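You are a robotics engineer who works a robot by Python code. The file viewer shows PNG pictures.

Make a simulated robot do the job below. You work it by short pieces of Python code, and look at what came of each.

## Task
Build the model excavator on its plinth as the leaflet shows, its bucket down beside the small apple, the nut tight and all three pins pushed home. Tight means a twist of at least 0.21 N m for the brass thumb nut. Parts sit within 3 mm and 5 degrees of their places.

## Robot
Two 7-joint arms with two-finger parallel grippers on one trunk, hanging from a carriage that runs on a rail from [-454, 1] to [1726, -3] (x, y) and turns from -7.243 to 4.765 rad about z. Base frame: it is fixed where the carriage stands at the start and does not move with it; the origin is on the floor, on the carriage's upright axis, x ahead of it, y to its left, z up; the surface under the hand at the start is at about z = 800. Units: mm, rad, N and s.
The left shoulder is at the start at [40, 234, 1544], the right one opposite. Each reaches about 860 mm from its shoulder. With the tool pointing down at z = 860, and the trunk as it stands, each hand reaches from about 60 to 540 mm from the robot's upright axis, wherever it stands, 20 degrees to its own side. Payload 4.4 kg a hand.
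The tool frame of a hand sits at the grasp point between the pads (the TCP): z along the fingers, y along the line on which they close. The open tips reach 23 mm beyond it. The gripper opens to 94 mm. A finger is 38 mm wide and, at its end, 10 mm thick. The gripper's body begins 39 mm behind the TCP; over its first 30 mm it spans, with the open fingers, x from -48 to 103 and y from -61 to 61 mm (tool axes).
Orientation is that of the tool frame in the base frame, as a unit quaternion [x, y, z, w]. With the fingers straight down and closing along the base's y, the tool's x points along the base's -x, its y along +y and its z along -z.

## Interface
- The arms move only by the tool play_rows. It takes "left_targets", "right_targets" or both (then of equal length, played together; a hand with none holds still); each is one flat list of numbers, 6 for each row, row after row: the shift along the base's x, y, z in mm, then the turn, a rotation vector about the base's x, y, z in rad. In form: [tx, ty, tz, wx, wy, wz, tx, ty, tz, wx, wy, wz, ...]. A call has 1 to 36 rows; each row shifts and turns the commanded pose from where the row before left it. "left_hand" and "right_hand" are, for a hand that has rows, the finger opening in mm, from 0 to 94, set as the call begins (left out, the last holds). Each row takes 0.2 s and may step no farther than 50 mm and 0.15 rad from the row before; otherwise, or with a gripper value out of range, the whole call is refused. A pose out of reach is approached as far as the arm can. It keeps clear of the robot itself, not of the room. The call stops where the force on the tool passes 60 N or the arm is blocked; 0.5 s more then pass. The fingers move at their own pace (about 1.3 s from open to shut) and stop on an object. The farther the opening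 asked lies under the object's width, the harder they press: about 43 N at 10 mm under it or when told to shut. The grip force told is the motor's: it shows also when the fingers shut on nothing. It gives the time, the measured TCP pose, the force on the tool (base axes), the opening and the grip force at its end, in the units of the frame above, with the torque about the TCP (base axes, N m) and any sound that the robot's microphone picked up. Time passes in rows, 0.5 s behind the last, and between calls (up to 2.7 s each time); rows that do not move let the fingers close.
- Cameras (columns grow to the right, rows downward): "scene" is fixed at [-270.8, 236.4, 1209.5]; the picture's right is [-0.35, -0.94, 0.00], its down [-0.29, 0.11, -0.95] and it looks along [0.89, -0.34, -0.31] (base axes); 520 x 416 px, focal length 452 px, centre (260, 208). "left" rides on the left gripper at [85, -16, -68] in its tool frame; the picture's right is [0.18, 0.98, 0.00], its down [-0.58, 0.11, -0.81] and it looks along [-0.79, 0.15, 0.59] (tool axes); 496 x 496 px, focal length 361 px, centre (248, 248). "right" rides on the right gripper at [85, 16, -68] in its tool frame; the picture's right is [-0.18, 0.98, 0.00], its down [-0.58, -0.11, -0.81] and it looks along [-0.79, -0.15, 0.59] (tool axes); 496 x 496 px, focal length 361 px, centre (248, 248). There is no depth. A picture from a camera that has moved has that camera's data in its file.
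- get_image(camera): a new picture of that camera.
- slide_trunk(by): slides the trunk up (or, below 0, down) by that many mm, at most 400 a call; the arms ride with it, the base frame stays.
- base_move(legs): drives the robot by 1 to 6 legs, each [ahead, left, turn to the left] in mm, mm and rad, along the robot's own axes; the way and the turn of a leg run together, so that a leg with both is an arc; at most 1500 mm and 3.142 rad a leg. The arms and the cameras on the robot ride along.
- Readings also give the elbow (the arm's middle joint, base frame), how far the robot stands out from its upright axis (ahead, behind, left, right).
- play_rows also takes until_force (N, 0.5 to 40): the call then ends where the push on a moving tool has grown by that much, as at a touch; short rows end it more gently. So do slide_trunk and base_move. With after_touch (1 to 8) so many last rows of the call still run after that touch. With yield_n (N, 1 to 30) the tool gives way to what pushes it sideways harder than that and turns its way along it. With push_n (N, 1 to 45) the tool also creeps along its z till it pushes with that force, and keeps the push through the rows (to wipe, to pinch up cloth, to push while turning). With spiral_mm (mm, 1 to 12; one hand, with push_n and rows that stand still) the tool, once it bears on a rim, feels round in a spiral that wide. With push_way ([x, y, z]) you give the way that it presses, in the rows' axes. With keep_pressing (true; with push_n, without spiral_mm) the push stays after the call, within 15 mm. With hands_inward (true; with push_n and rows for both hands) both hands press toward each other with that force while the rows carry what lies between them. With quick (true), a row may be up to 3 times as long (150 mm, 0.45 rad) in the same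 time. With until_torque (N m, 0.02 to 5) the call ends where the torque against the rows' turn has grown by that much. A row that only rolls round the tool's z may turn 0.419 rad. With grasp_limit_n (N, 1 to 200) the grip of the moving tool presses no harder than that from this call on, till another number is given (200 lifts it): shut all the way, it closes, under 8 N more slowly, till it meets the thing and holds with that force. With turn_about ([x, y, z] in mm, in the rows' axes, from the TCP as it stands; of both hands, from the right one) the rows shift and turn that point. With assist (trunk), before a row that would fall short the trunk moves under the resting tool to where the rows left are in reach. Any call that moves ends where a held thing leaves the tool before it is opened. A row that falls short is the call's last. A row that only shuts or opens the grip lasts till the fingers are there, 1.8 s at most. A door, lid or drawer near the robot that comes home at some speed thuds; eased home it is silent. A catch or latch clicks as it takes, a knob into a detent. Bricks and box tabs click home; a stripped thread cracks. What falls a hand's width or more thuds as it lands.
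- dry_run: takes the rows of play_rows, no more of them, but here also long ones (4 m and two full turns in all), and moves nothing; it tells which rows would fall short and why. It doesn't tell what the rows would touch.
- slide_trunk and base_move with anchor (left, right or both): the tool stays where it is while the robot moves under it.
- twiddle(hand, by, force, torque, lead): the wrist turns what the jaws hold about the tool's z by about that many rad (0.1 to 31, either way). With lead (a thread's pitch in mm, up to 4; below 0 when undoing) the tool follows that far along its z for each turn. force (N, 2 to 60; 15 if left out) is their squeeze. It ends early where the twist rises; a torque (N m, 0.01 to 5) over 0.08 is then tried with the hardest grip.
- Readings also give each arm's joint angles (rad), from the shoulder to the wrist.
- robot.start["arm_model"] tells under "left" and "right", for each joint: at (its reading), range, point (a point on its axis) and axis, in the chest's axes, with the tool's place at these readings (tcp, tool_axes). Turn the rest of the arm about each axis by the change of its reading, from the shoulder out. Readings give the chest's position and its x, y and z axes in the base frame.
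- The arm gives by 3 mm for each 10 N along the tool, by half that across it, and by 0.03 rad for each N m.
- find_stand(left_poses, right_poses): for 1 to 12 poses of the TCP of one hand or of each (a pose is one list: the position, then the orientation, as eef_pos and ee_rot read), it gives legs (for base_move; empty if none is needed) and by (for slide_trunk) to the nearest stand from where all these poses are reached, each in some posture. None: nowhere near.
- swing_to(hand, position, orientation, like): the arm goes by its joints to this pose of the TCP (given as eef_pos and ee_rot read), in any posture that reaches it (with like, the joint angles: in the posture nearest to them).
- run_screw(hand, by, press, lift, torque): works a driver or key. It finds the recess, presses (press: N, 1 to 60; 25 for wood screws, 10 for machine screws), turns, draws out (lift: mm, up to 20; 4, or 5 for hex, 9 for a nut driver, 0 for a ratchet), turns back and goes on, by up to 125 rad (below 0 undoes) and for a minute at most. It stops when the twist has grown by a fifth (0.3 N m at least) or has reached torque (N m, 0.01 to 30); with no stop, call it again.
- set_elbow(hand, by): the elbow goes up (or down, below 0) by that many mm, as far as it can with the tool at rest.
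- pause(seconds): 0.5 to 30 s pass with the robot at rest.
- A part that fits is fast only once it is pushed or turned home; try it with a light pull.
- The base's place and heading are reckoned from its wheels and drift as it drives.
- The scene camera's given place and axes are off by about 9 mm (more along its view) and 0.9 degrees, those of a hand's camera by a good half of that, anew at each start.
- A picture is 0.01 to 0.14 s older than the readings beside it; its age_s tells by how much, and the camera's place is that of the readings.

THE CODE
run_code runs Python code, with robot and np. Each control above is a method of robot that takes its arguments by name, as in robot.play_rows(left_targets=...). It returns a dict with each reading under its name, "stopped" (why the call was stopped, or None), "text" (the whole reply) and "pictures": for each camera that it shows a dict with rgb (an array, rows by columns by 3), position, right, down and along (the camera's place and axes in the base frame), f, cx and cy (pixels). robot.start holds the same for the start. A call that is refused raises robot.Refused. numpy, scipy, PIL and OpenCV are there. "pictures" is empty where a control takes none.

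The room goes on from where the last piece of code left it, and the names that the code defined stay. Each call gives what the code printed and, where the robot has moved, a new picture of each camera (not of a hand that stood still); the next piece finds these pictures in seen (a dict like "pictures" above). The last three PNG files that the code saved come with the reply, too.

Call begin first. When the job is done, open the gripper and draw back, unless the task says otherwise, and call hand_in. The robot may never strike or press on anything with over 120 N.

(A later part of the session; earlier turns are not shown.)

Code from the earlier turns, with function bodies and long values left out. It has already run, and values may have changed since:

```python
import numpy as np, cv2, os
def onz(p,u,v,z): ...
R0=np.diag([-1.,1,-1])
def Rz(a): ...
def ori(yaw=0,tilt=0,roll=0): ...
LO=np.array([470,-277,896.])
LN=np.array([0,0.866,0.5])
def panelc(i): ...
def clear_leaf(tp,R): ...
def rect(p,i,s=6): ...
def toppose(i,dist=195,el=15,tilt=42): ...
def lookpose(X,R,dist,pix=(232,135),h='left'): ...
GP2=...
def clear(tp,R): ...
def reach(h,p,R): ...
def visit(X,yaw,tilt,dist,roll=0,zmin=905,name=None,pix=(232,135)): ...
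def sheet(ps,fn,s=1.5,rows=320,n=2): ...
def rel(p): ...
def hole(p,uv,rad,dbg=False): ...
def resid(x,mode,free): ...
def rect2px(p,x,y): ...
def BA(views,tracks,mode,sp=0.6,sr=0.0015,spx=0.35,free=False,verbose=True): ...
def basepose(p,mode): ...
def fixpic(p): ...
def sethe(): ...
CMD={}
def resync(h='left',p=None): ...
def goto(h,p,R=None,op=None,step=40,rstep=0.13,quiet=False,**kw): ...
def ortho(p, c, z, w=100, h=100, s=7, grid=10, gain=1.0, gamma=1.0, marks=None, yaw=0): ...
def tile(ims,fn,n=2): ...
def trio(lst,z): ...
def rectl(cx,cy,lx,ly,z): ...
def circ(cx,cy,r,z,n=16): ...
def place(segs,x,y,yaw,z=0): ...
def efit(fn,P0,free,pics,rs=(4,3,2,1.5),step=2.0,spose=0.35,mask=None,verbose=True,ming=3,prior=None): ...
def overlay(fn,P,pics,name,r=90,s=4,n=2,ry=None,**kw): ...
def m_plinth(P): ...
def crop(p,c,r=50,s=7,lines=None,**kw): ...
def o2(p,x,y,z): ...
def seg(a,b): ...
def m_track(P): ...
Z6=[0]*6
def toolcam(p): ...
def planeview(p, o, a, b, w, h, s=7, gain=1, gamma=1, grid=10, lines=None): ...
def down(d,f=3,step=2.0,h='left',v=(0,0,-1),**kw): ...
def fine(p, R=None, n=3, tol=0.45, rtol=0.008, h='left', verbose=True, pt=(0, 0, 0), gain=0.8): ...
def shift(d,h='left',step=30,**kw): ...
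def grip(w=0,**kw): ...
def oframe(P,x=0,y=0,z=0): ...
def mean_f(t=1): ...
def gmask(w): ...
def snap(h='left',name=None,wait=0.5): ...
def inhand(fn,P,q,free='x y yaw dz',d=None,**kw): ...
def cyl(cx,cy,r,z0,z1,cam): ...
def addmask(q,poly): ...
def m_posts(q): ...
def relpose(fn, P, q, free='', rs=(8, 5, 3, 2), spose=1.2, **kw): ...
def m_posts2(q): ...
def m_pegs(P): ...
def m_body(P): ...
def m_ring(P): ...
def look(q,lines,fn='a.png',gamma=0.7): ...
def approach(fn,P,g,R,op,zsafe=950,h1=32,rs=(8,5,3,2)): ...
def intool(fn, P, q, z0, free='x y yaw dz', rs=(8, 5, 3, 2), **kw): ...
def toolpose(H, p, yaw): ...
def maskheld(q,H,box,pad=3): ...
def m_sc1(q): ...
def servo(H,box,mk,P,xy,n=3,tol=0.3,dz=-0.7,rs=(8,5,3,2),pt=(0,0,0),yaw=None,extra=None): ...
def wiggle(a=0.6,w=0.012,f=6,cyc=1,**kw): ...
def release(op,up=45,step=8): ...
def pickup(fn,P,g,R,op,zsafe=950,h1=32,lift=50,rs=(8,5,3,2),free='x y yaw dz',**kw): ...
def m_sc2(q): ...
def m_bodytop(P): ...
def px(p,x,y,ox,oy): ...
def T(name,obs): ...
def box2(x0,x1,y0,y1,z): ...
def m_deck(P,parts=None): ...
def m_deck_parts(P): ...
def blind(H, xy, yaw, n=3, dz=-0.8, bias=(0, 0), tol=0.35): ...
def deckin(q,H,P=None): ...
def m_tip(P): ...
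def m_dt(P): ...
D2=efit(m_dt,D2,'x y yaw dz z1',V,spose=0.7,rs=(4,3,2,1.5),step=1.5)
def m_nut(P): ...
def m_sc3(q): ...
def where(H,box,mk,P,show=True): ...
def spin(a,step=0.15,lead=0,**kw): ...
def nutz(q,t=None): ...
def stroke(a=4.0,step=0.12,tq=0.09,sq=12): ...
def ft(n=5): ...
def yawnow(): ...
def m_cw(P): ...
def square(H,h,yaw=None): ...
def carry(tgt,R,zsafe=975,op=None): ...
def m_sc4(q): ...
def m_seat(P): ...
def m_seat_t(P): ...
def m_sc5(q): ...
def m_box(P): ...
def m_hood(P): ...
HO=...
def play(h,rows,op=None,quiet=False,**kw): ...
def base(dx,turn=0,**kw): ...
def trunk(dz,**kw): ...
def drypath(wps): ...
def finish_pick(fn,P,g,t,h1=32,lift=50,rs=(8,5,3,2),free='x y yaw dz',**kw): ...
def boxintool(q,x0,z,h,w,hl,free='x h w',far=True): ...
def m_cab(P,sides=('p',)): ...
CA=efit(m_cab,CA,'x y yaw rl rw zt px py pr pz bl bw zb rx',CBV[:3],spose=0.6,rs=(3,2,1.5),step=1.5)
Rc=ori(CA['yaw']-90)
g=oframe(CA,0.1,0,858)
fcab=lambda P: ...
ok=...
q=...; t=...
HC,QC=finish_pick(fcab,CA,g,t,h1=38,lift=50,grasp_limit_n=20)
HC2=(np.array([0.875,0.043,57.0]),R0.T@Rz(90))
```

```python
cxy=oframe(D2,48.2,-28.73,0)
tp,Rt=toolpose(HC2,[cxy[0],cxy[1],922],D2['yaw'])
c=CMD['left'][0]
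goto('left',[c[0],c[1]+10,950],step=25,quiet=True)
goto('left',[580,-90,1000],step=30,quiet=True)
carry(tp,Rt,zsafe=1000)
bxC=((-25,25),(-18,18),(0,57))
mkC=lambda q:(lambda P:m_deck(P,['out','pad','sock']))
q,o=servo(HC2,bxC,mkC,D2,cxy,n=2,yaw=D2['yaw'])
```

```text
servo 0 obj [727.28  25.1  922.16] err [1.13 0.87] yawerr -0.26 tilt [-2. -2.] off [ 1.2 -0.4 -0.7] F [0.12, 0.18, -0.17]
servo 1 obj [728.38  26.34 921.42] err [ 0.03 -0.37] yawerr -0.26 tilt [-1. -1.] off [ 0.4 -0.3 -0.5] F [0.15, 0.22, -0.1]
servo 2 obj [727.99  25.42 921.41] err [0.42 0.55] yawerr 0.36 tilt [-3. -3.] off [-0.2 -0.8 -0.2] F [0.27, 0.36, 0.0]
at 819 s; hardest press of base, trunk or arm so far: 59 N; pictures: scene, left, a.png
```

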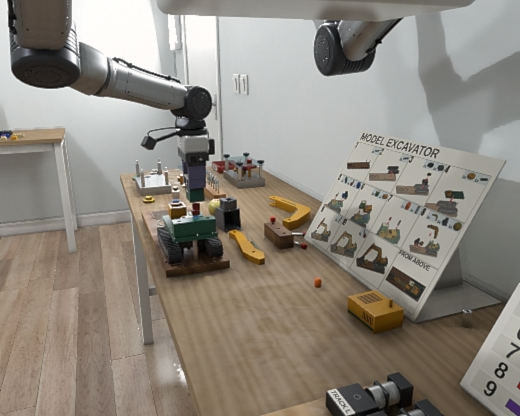

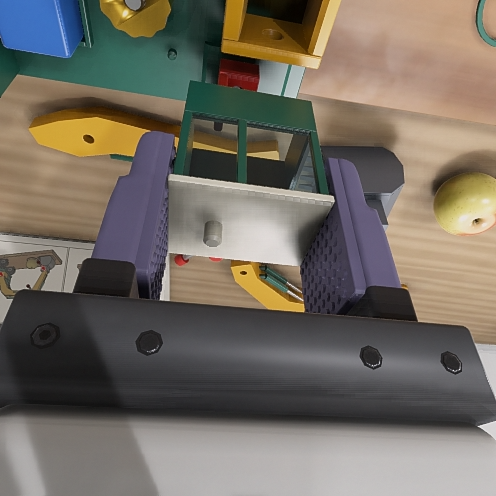

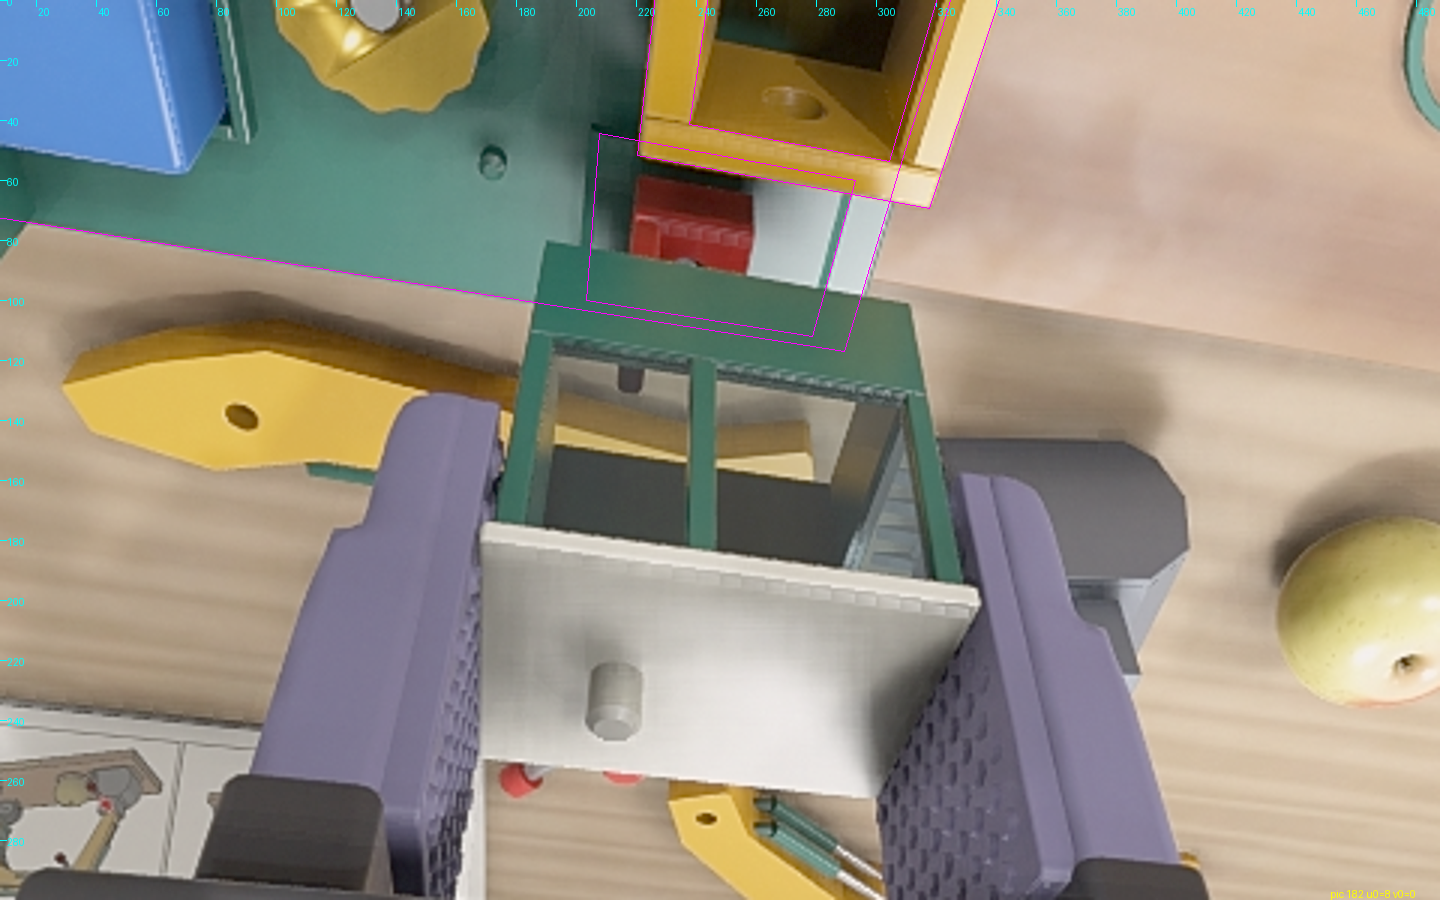

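```python
r=down(30,3,step=2.5,quiet=True); print(r['stopped'])
mkC2=lambda q:(lambda P:m_deck(P,['out','sock']))
q,o=servo(HC2,bxC,mkC2,D2,cxy,n=2,yaw=D2['yaw'])
```

```text
None
servo 0 obj [728.88  24.15 889.18] err [-0.47  1.82] yawerr 0.33 tilt [-1. -3.] off [0.3 1.9 1.6] F [-0.3, -0.02, -0.26]
servo 1 obj [727.34  27.54 890.19] err [ 1.08 -1.57] yawerr 0.30 tilt [-2. -4.] off [ 1.1  0.3 -0. ] F [-0.01, -0.18, -0.43]
servo 2 obj [727.84  26.28 890.05] err [ 0.58 -0.31] yawerr -0.23 tilt [-2. -2.] off [ 0.9 -0.6  0.2] F [-0.2, 0.35, -0.28]
at 824 s; hardest press of base, trunk or arm so far: 59 N; pictures: scene, left, a.png
```

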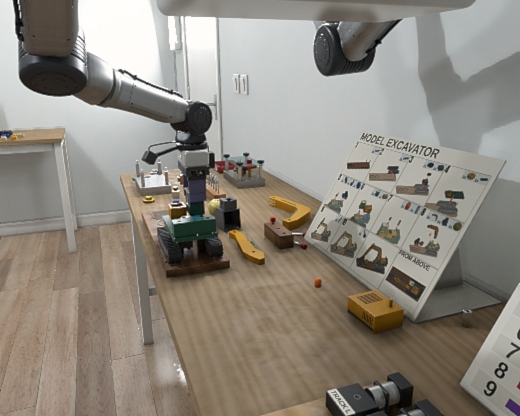

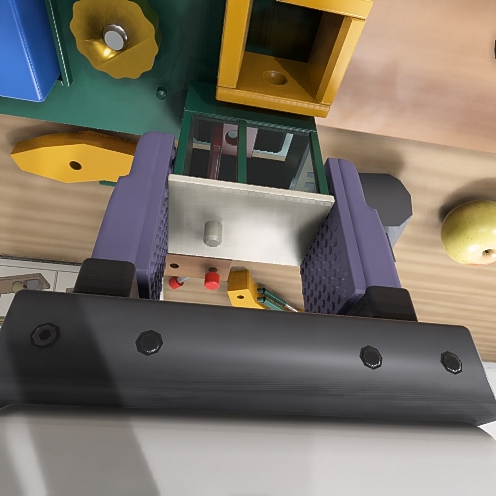

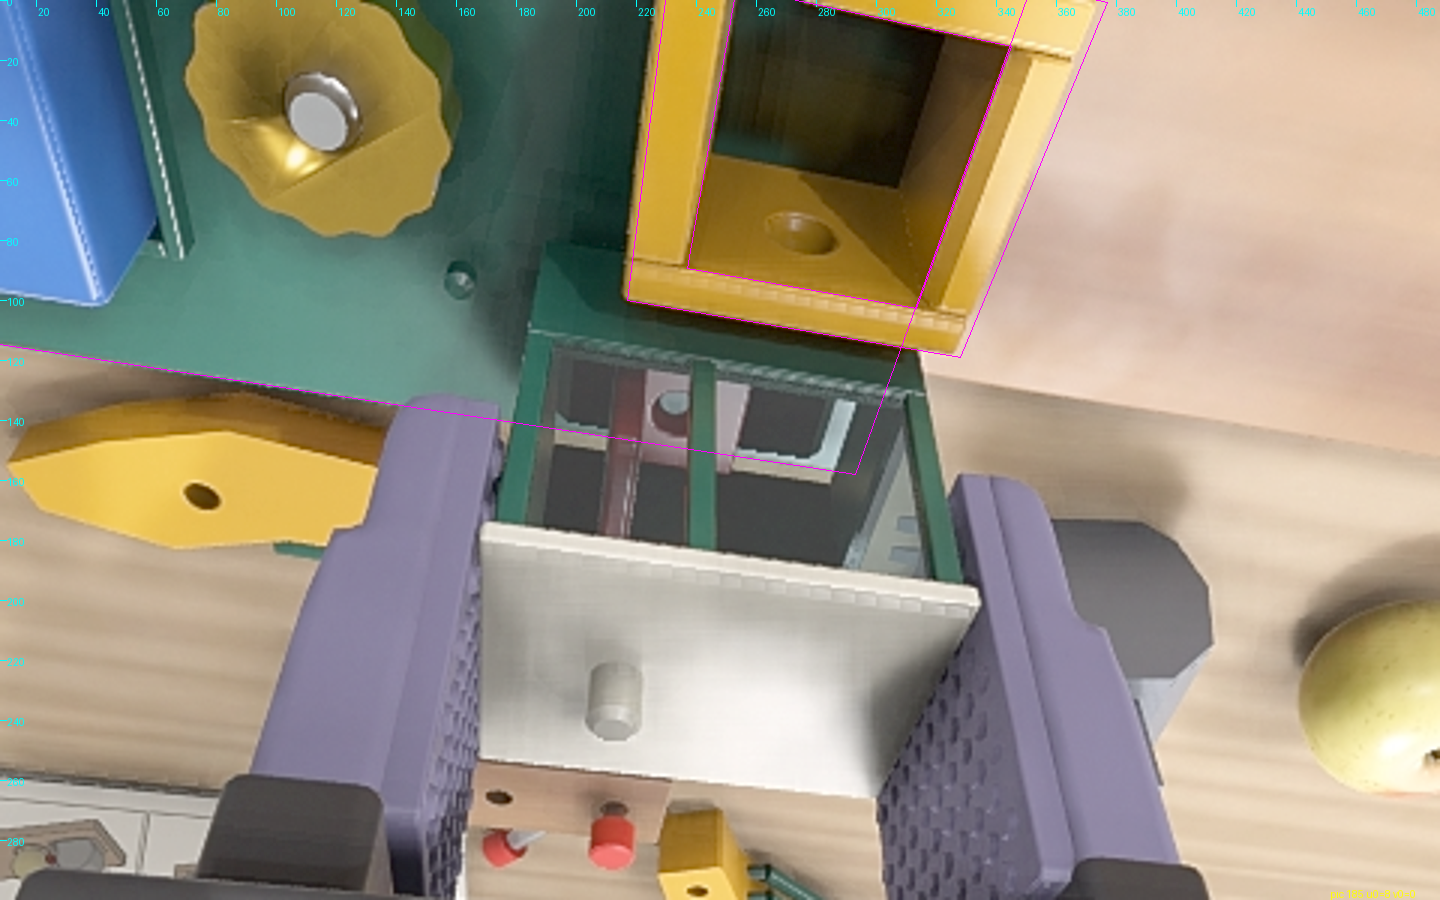

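```python
shift([0.4,0,-0.6],quiet=True)
r=down(11,3,step=0.6)
q,o=where(HC2,bxC,mkC2,D2)
```

```text
left p [729.5  24.5 943. ] yaw -90.0 z [-0.003 -0.003 -1.   ] F [-0.8, 0.2, 0.7] T [-0.04, 0.03, 0.0] w 49.1 gf 19.8 | stop: stopped in row 8 (left hand): the force on the tool changed by as much as was asked; the commanded pose now lies on the row's line, as far along as the tool got 
   !! ["stopped in row 8 (left hand): the force on the tool changed by as much as was asked; the commanded pose now lies on the row's line, as far along as the tool got"]
obj [729.02  25.81 886.11] tool [730.   24.9 942.8] tilt [-2. -2.] F [0.2, -0.35, -0.04] T [-0.01, 0.0, 0.03]
at 827 s; hardest press of base, trunk or arm so far: 59 N; pictures: scene, left, a.png
```

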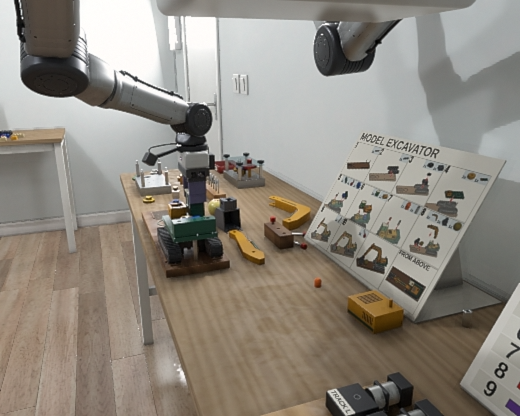

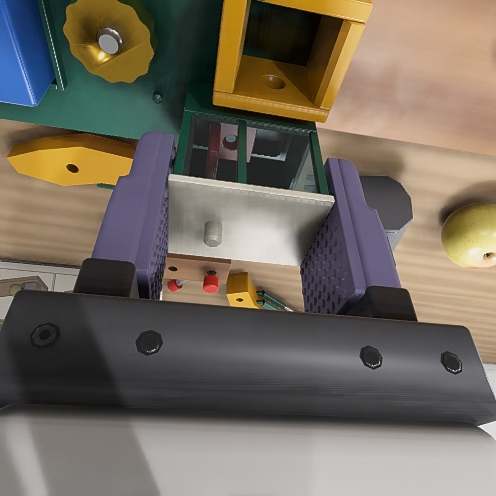

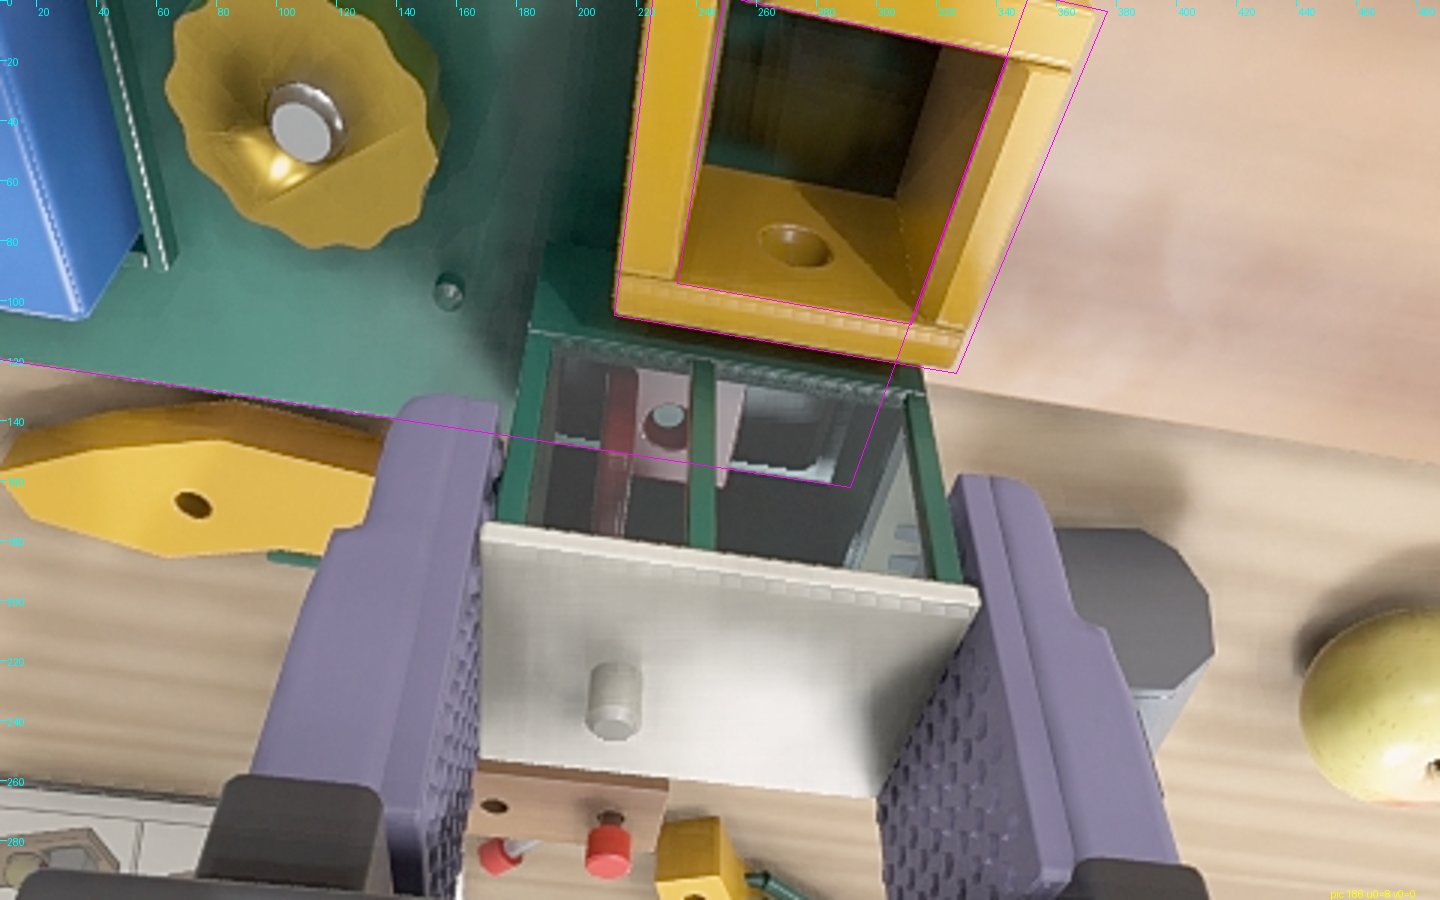

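```python
shift([-0.7,0,0],quiet=True)
r=play('left',[Z6]*10,push_n=5,spiral_mm=1.5)
q,o=where(HC2,bxC,mkC2,D2)
```

```text
left p [728.2  25.3 939.5] yaw -90.0 z [-0.003  0.    -1.   ] F [0.5, 0.3, -0.5] T [-0.04, 0.02, -0.03] w 49.1 gf 19.8 | stop: stopped in row 7 (left hand): it sank and bears again, or is held from two sides; the commanded pose is now the measured one {'heard': 'snap'}
   !! ['the left tool went since the first touch: [-0.6, 0.0, 0.0]', 'heard: snap', 'stopped in row 7 (left hand): it sank and bears again, or is held from two sides; the commanded pose is now the measured one']
obj [727.3   26.38 882.53] tool [728.2  25.4 939.9] tilt [-2. -0.] F [0.03, -0.25, -0.16] T [-0.02, 0.0, 0.01]
at 830 s; hardest press of base, trunk or arm so far: 59 N; pictures: scene, left, a.png
```

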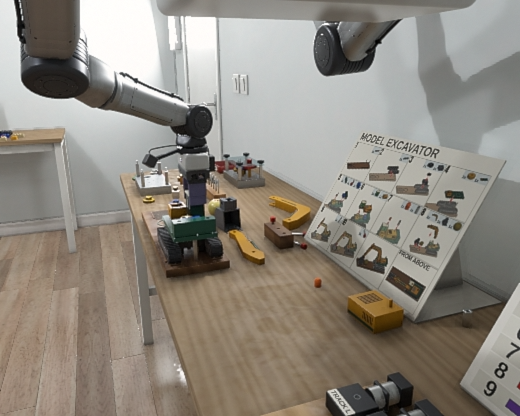

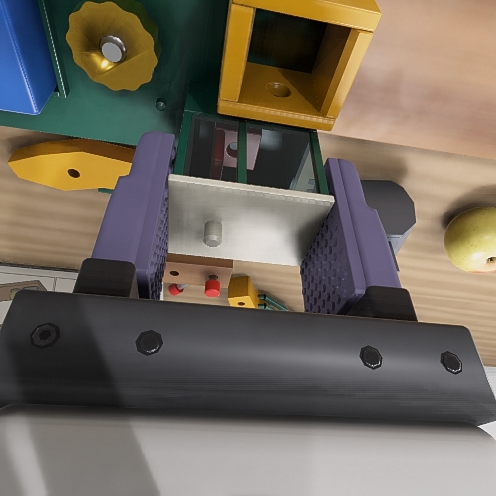

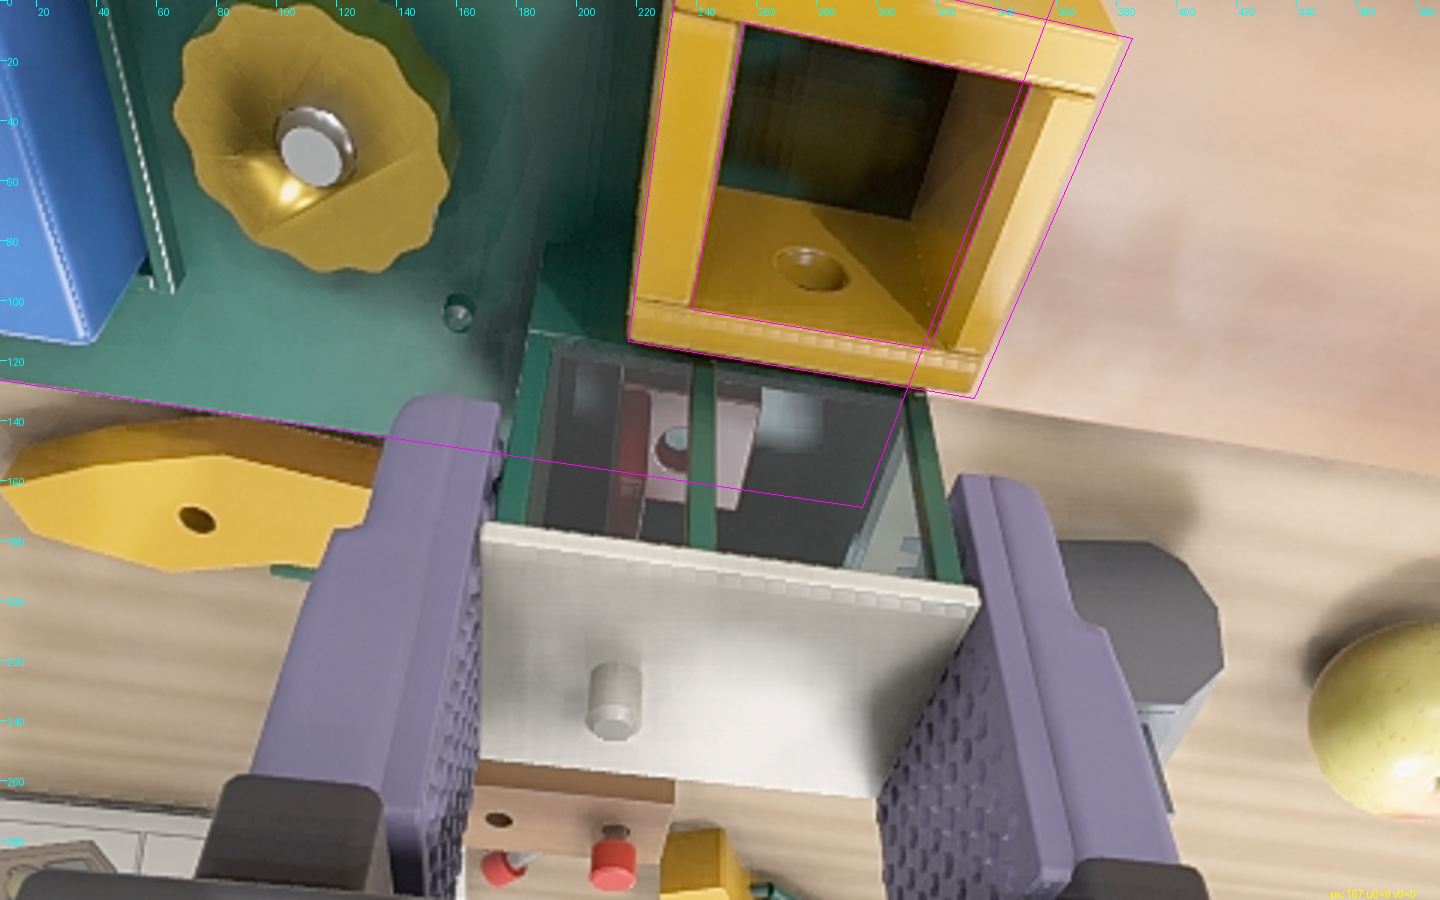

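```python
r=down(3,6,step=0.6)
grip(64,quiet=True)
shift([0,0,45],step=8,quiet=True)
q=snap()
CB=dict(CA,x=727.3,y=26.4,yaw=-0.3,dz=80.3)
t,Q=relpose(lambda P:m_deck(P,['out','sock']),D2,q,step=1)
q2=dict(q); q2['position']=q['position']-Q['_off'][0]
CB=efit(lambda P:m_cab(P,()),CB,'x y yaw dz',[q2],spose=0,rs=(6,4,2))
look(q2,m_cab(CB,('p',)))
```

```text
left p [728.2  25.2 939.5] yaw -90.0 z [-0.001  0.001 -1.   ] F [-0.3, 0.1, 0.2] T [-0.05, -0.01, -0.01] w 49.1 gf 20.1 | stop: stopped in row 5 (left hand): the force on the tool changed by as much as was asked; the commanded pose now lies on the row's line, as far along as the tool got 
   !! ["stopped in row 5 (left hand): the force on the tool changed by as much as was asked; the commanded pose now lies on the row's line, as far along as the tool got"]
 | n [229] of 720 rms 0.35 off [[0.9, -0.7, -0.3]]
x=727.71(0.04) y=26.44(0.10) yaw=-0.12(0.11) dz=80.64(0.15) | n [91] of 94 rms 0.30 off [[-0.0, -0.0, -0.0]]
at 834 s; hardest press of base, trunk or arm so far: 59 N; pictures: scene, left, a.png
```

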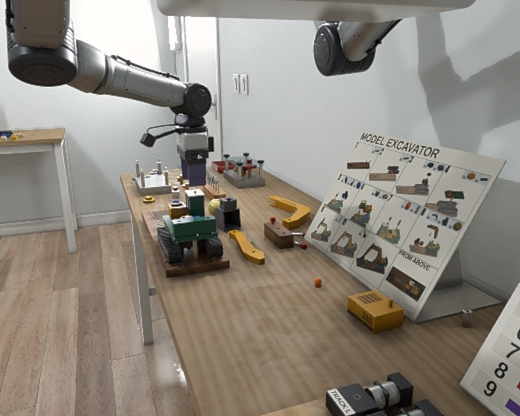

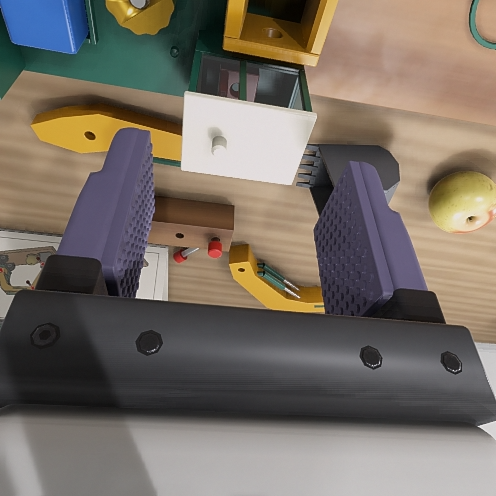

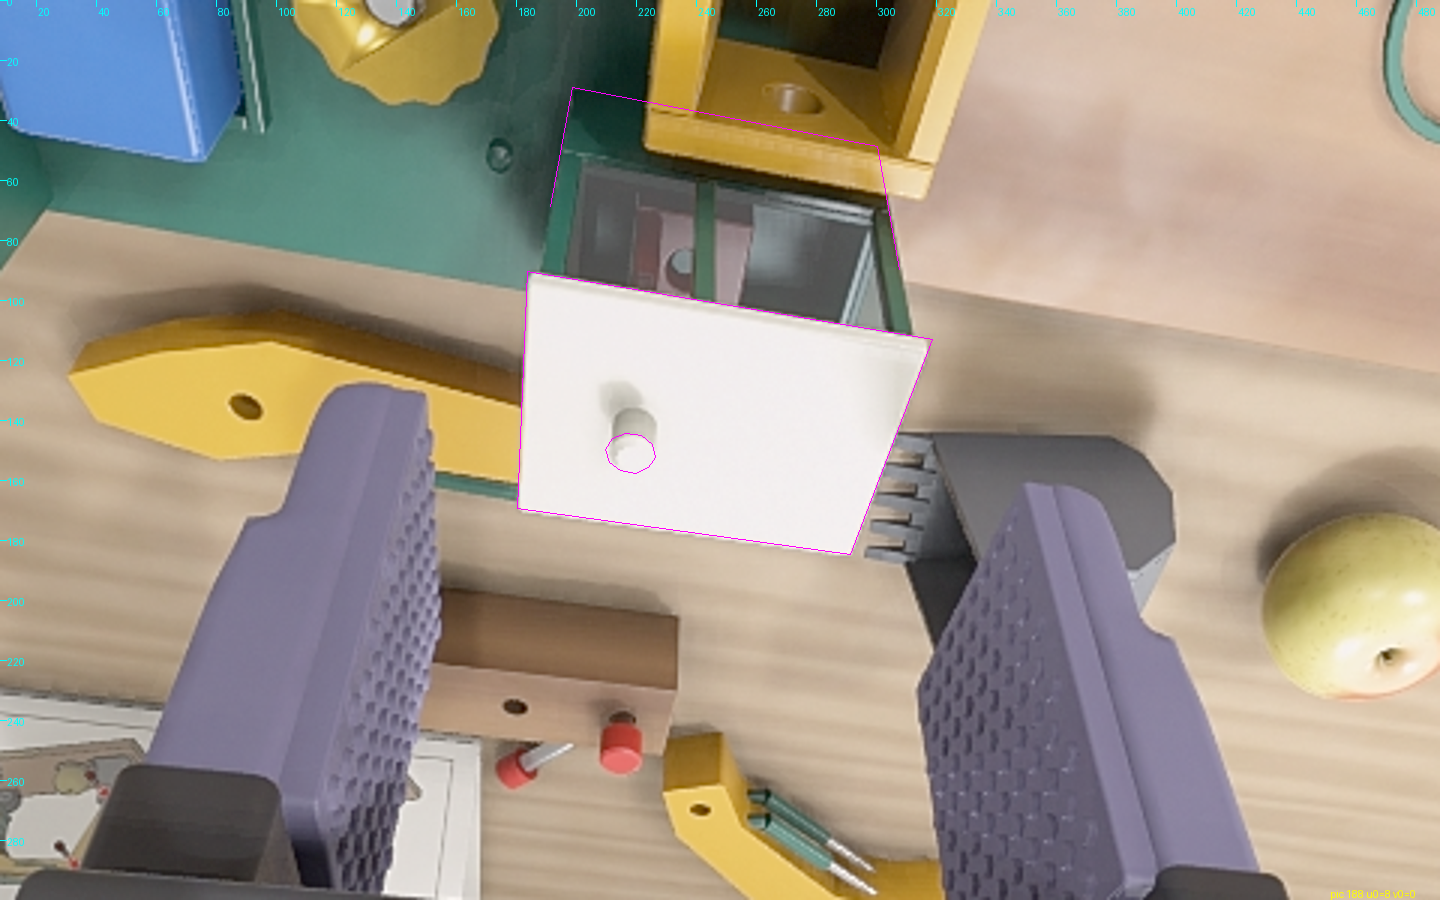

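```python
print(GP2.min(0),GP2.max(0),GP2.shape)
for z in (832,838,843):
  for yw in (HO['yaw'],HO['yaw']-90,HO['yaw']-180):
    g=oframe(HO,0,0,z); R=ori(yw); P=g+GP2@R.T; d=(P-LO)@LN; k=d.argmin()
    print(z,round(yw),clear(g,R),GP2[k],P[k].round(0))
print(GP2)
```

```text
[ -60.  -65. -215.] [110.  65.  23.] (30, 3)
832 3 {'leaf': -10, 'wall': 208, 'z': 809} [ 19. -57.  23.] [ 282. -239.  809.]
832 -87 {'leaf': 21, 'wall': 216, 'z': 809} [-19. -57.  23.] [ 242. -203.  809.]
832 -177 {'leaf': -10, 'wall': 211, 'z': 809} [-19.  57.  23.] [ 282. -239.  809.]
838 3 {'leaf': -7, 'wall': 208, 'z': 815} [ 19. -57.  23.] [ 282. -239.  815.]
838 -87 {'leaf': 24, 'wall': 216, 'z': 815} [-19. -57.  23.] [ 242. -203.  815.]
838 -177 {'leaf': -7, 'wall': 211, 'z': 815} [-19.  57.  23.] [ 282. -239.  815.]
843 3 {'leaf': -5, 'wall': 208, 'z': 820} [ 19. -57.  23.] [ 282. -239.  820.]
843 -87 {'leaf': 26, 'wall': 216, 'z': 820} [-19. -57.  23.] [ 242. -203.  820.]
843 -177 {'leaf': -5, 'wall': 211, 'z': 820} [-19.  57.  23.] [ 282. -239.  820.]
[[ -19.  -57.   23.]
 [ -19.   57.   23.]
 [  19.  -57.   23.]
 [  19.   57.   23.]
 [ -48.  -65.  -39.]
 [ -48.  -65.  -69.]
 [ -48.   65.  -39.]
 [ -48.   65.  -69.]
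 [ 103.  -65.  -39.]
 [ 103.  -65.  -69.]
 [ 103.   65.  -39.]
 [ 103.   65.  -69.]
 [ -55.  -65. -110.]
 [ -55.   65. -110.]
 [ -60.  -60. -110.]
 [ -60.  -60. -162.]
 [ -60.  -60. -215.]
 [ -60.   60. -110.]
 [ -60.   60. -162.]
 [ -60.   60. -215.]
 [  60.  -60. -110.]
 [  60.  -60. -162.]
 [  60.  -60. -215.]
 [  60.   60. -110.]
 [  60.   60. -162.]
 [  60.   60. -215.]
 [ 110.  -40.  -50.]
 [ 110.  -40.  -95.]
 [ 110.   10.  -50.]
 [ 110.   10.  -95.]]
at 834 s; hardest press of base, trunk or arm so far: 59 N; pictures: none, as the robot has not moved
```

```python
goto('left',[700,40,1000],ori(-87),op=90,quiet=True)
goto('left',[600,40,1000],ori(-87),quiet=True)
base(-190)
Rh=ori(HO['yaw']-90); g=oframe(HO,0,0,833)
ok=drypath([(np.array([380,-60,960]),Rh),(np.array([g[0],g[1],930]),Rh),(g,Rh),(np.array([g[0],g[1],900]),Rh),(np.array([400,-20,900]),ori(-90)),(np.array([400,-20,833]),ori(-90)),(np.array([400,-20,900]),ori(-90)),(np.array([400,-20,900]),ori(0)),(np.array([400,-20,833]),ori(0))])
```

```text
left p [ 409.6   38.6 1001.2] yaw -87.2 z [-0.003 -0.    -1.   ] F [0.2, -0.7, 0.1] T [-0.03, 0.01, 0.01] w 90.1 gf 0.1 | stop: None 
left q [1.025, 0.394, -1.667, 1.798, 1.004, -1.405, -0.052] elbow [352.6, 354.8, 1235.1] out [696.0, 94.0, 411.0, 319.0] base [11.3, 4.1, 0.009] chest [10.2, -0.6, 1422.0]
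['hardest press of base, trunk or arm so far: 59 N']
25 rows: every row is in reach
at 838 s; hardest press of base, trunk or arm so far: 59 N; pictures: scene, right, left
```

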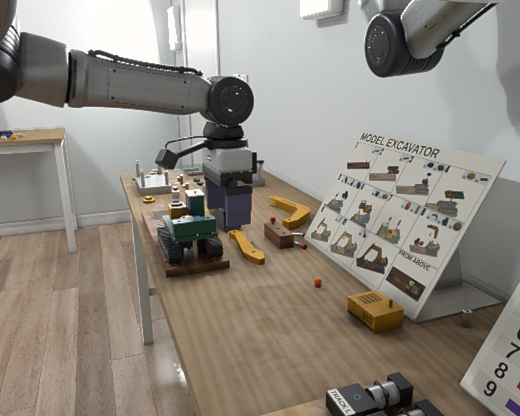

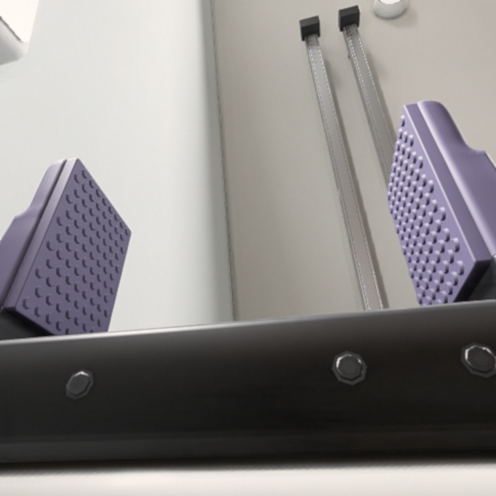

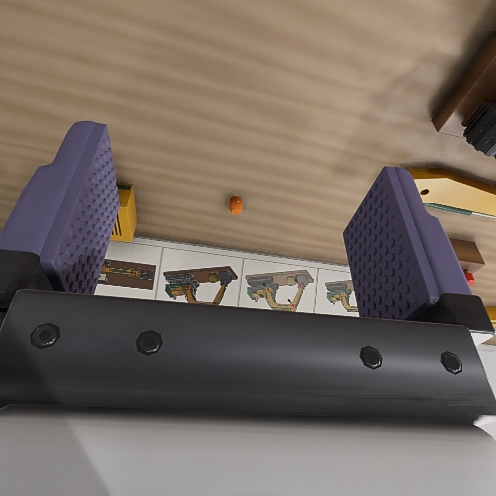

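```python
goto('left',[380,-60,960],Rh,quiet=True)
q,t=approach(m_hood,HO,g,Rh,90,zsafe=930,h1=42)
```

```text
| n [136] of 138 rms 0.31 off [[0.7, -1.3, -1.8]]
hover [ 296.629 -182.93   874.501] [ 295.926 -181.658  876.266] [ 297.818 -180.809  833.   ]
at 842 s; hardest press of base, trunk or arm so far: 59 N; pictures: scene, left, a.png
```

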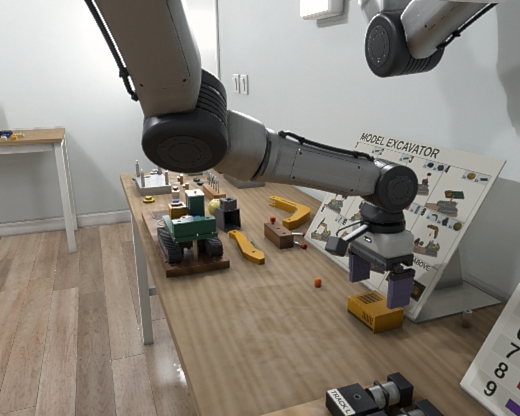

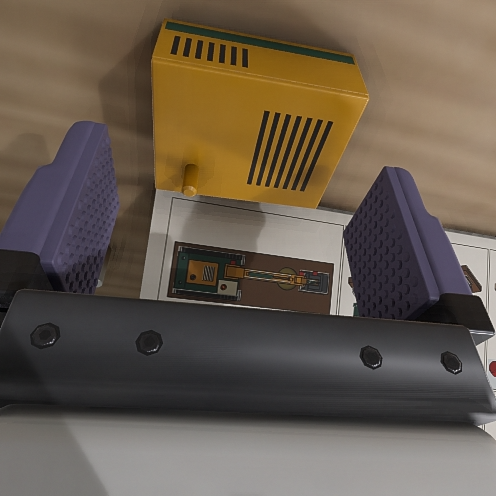

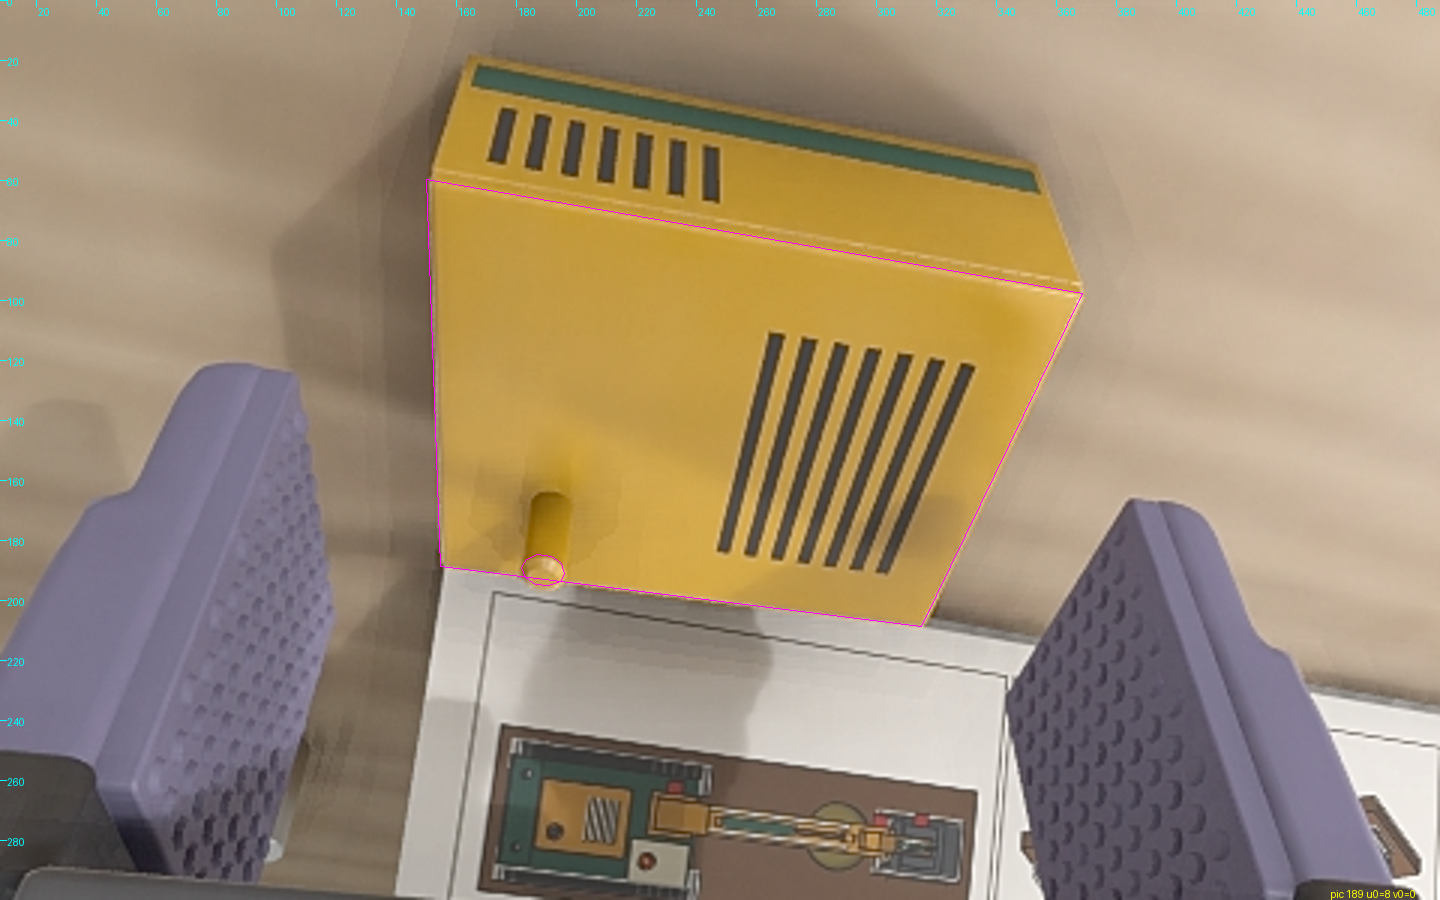

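```python
g=oframe(HO,0,0,835)
HH,QH=finish_pick(m_hood,HO,g,t,h1=40,lift=45,grasp_limit_n=20)
if HH is not None:
    goto('left',[430,-20,880],ori(-90),step=30,quiet=True)
    goto('left',[430,-20,841],step=15,quiet=True)
    r=down(12,3,step=0.8)
    grip(90,quiet=True); shift([0,0,45],step=10,quiet=True)
    q=snap(); HO2=efit(m_hood,dict(HO,x=430,y=-20,yaw=0),'x y yaw',[q],spose=0,rs=(10,6,3,2)); look(q,m_hood(HO2))
```

```text
| n [119] of 138 rms 0.37 off [[1.1, -0.9, -1.6]]
low [ 300.57  -179.633  840.467] [ 299.423 -178.781  842.032] [ 297.818 -180.809  835.   ]
left p [ 298.5 -181.4  833. ] yaw -86.8 z [ 0.004 -0.001 -1.   ] F [1.0, 0.2, 0.4] T [0.01, 0.03, -0.02] w 74.7 gf 16.5 | stop: None 
grasp [ 298.431 -181.136  833.529]
meanF [0.13, -0.09, -0.52] T [0.0, -0.01, 0.02] w 74.7 gf 17.2
x=298.18(0.09) y=-182.18(0.09) yaw=3.13(0.09) dz=44.18(0.09) | n [77] of 138 rms 0.35 off [[-0.0, 0.0, -0.0]]
in tool [-0.721 -0.002 35.849] rot [-0.087 -0.196 89.892]
left p [430.1 -22.6 833.8] yaw -89.8 z [ 0.004  0.001 -1.   ] F [0.2, -0.3, -0.1] T [-0.02, 0.02, 0.0] w 74.7 gf 17.2 | stop: stopped in row 13 (left hand): the force on the tool changed by as much as was asked; the commanded pose now lies on the row's line, as far along as the tool got 
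   !! ["stopped in row 13 (left hand): the force on the tool changed by as much as was asked; the commanded pose now lies on the row's line, as far along as the tool got"]
x=430.92(0.04) y=-19.68(0.03) yaw=-0.08(0.07) | n [119] of 138 rms 0.43 off [[-0.0, 0.0, -0.0]]
at 860 s; hardest press of base, trunk or arm so far: 59 N; pictures: scene, left, a.png
```

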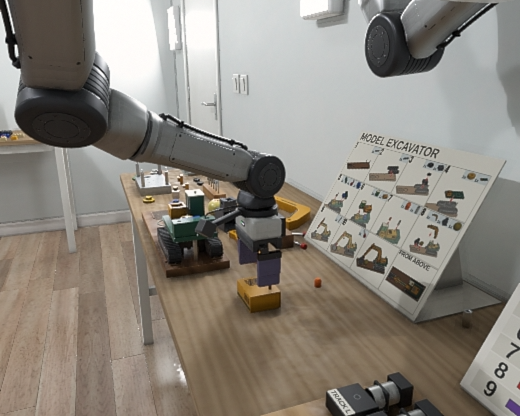

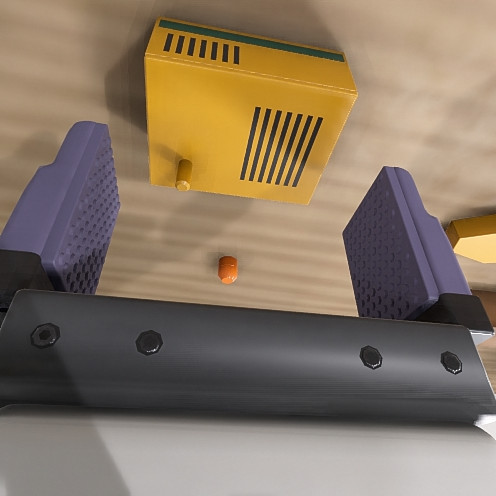

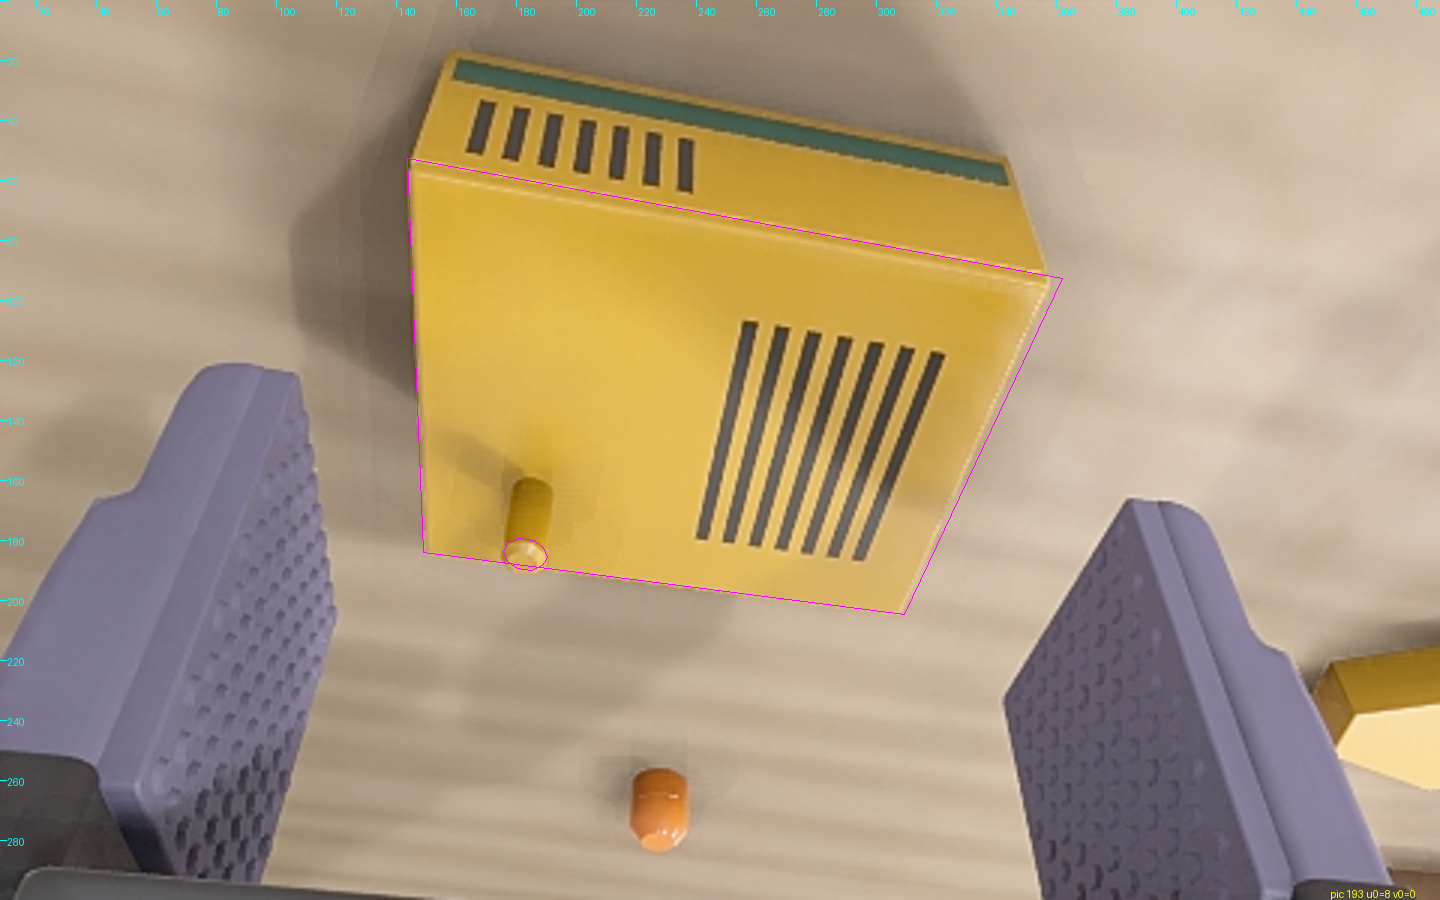

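```python
qa=q
def m_hood2(P,sides=()):
    l,w=P['bl']/2,P['bw']/2; zb=P['zb']; zs=P['zt']-3
    s=circ(P['px'],P['py'],P['pr'],P['pz'],10)
    # silhouette of the top on the far sides, bottom edges on the near sides
    if 'p' in sides: s+=seg((-l,w,zb),(l,w,zb))+seg((-l,w,zb),(-l,w,zs))+seg((l,w,zb),(l,w,zs))+seg((-l+2,-w+.4,P['zt']),(l-2,-w+.4,P['zt']))+seg((-l+.3,-w+2,P['zt']-.5),(-l+.3,w-2,P['zt']-.5))+seg((l-.3,-w+2,P['zt']-.5),(l-.3,w-2,P['zt']-.5))
    if 'r' in sides: s+=seg((-l,-w,zb),(-l,w,zb))+seg((-l,w,zb),(-l,w,zs))+seg((-l,-w,zb),(-l,-w,zs))+seg((l-.4,-w+2,P['zt']),(l-.4,w-2,P['zt']))+seg((-l+2,w-.3,P['zt']-.5),(l-2,w-.3,P['zt']-.5))+seg((-l+2,-w+.3,P['zt']-.5),(l-2,-w+.3,P['zt']-.5))
    return place(s,P['x'],P['y'],P['yaw'],P.get('dz',0))
shift([0,0,20],quiet=True)
goto('left',[430.5,-20,900],ori(0),op=76,quiet=True)
goto('left',[430.5,-20,880],step=10,quiet=True)
qb=snap()
H3=dict(HO2,bl=74.7,bw=57.5,zb=800.5,zt=831.5,pz=845)
A=efit(lambda P:m_hood2(P,('p',)),H3,'x y bw zb zt yaw',[qa],spose=0,rs=(6,4,2))
B=efit(lambda P:m_hood2(P,('r',)),H3,'x y bw zb zt yaw',[qb],spose=0,rs=(6,4,2))
look(qb,m_hood2(B,('r',)))
```

```text
x=430.73(0.03) y=-22.57(0.07) bw=57.53(0.14) zb=800.72(0.17) zt=830.36(0.10) yaw=0.11(0.06) | n [155] of 162 rms 0.28 off [[-0.0, 0.0, -0.0]]
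x=431.96(0.13) y=-20.10(0.03) bw=58.48(0.10) zb=795.95(0.38) zt=829.99(0.15) yaw=0.03(0.06) | n [145] of 162 rms 0.19 off [[-0.0, 0.0, -0.0]]
at 865 s; hardest press of base, trunk or arm so far: 59 N; pictures: scene, left, a.png
```

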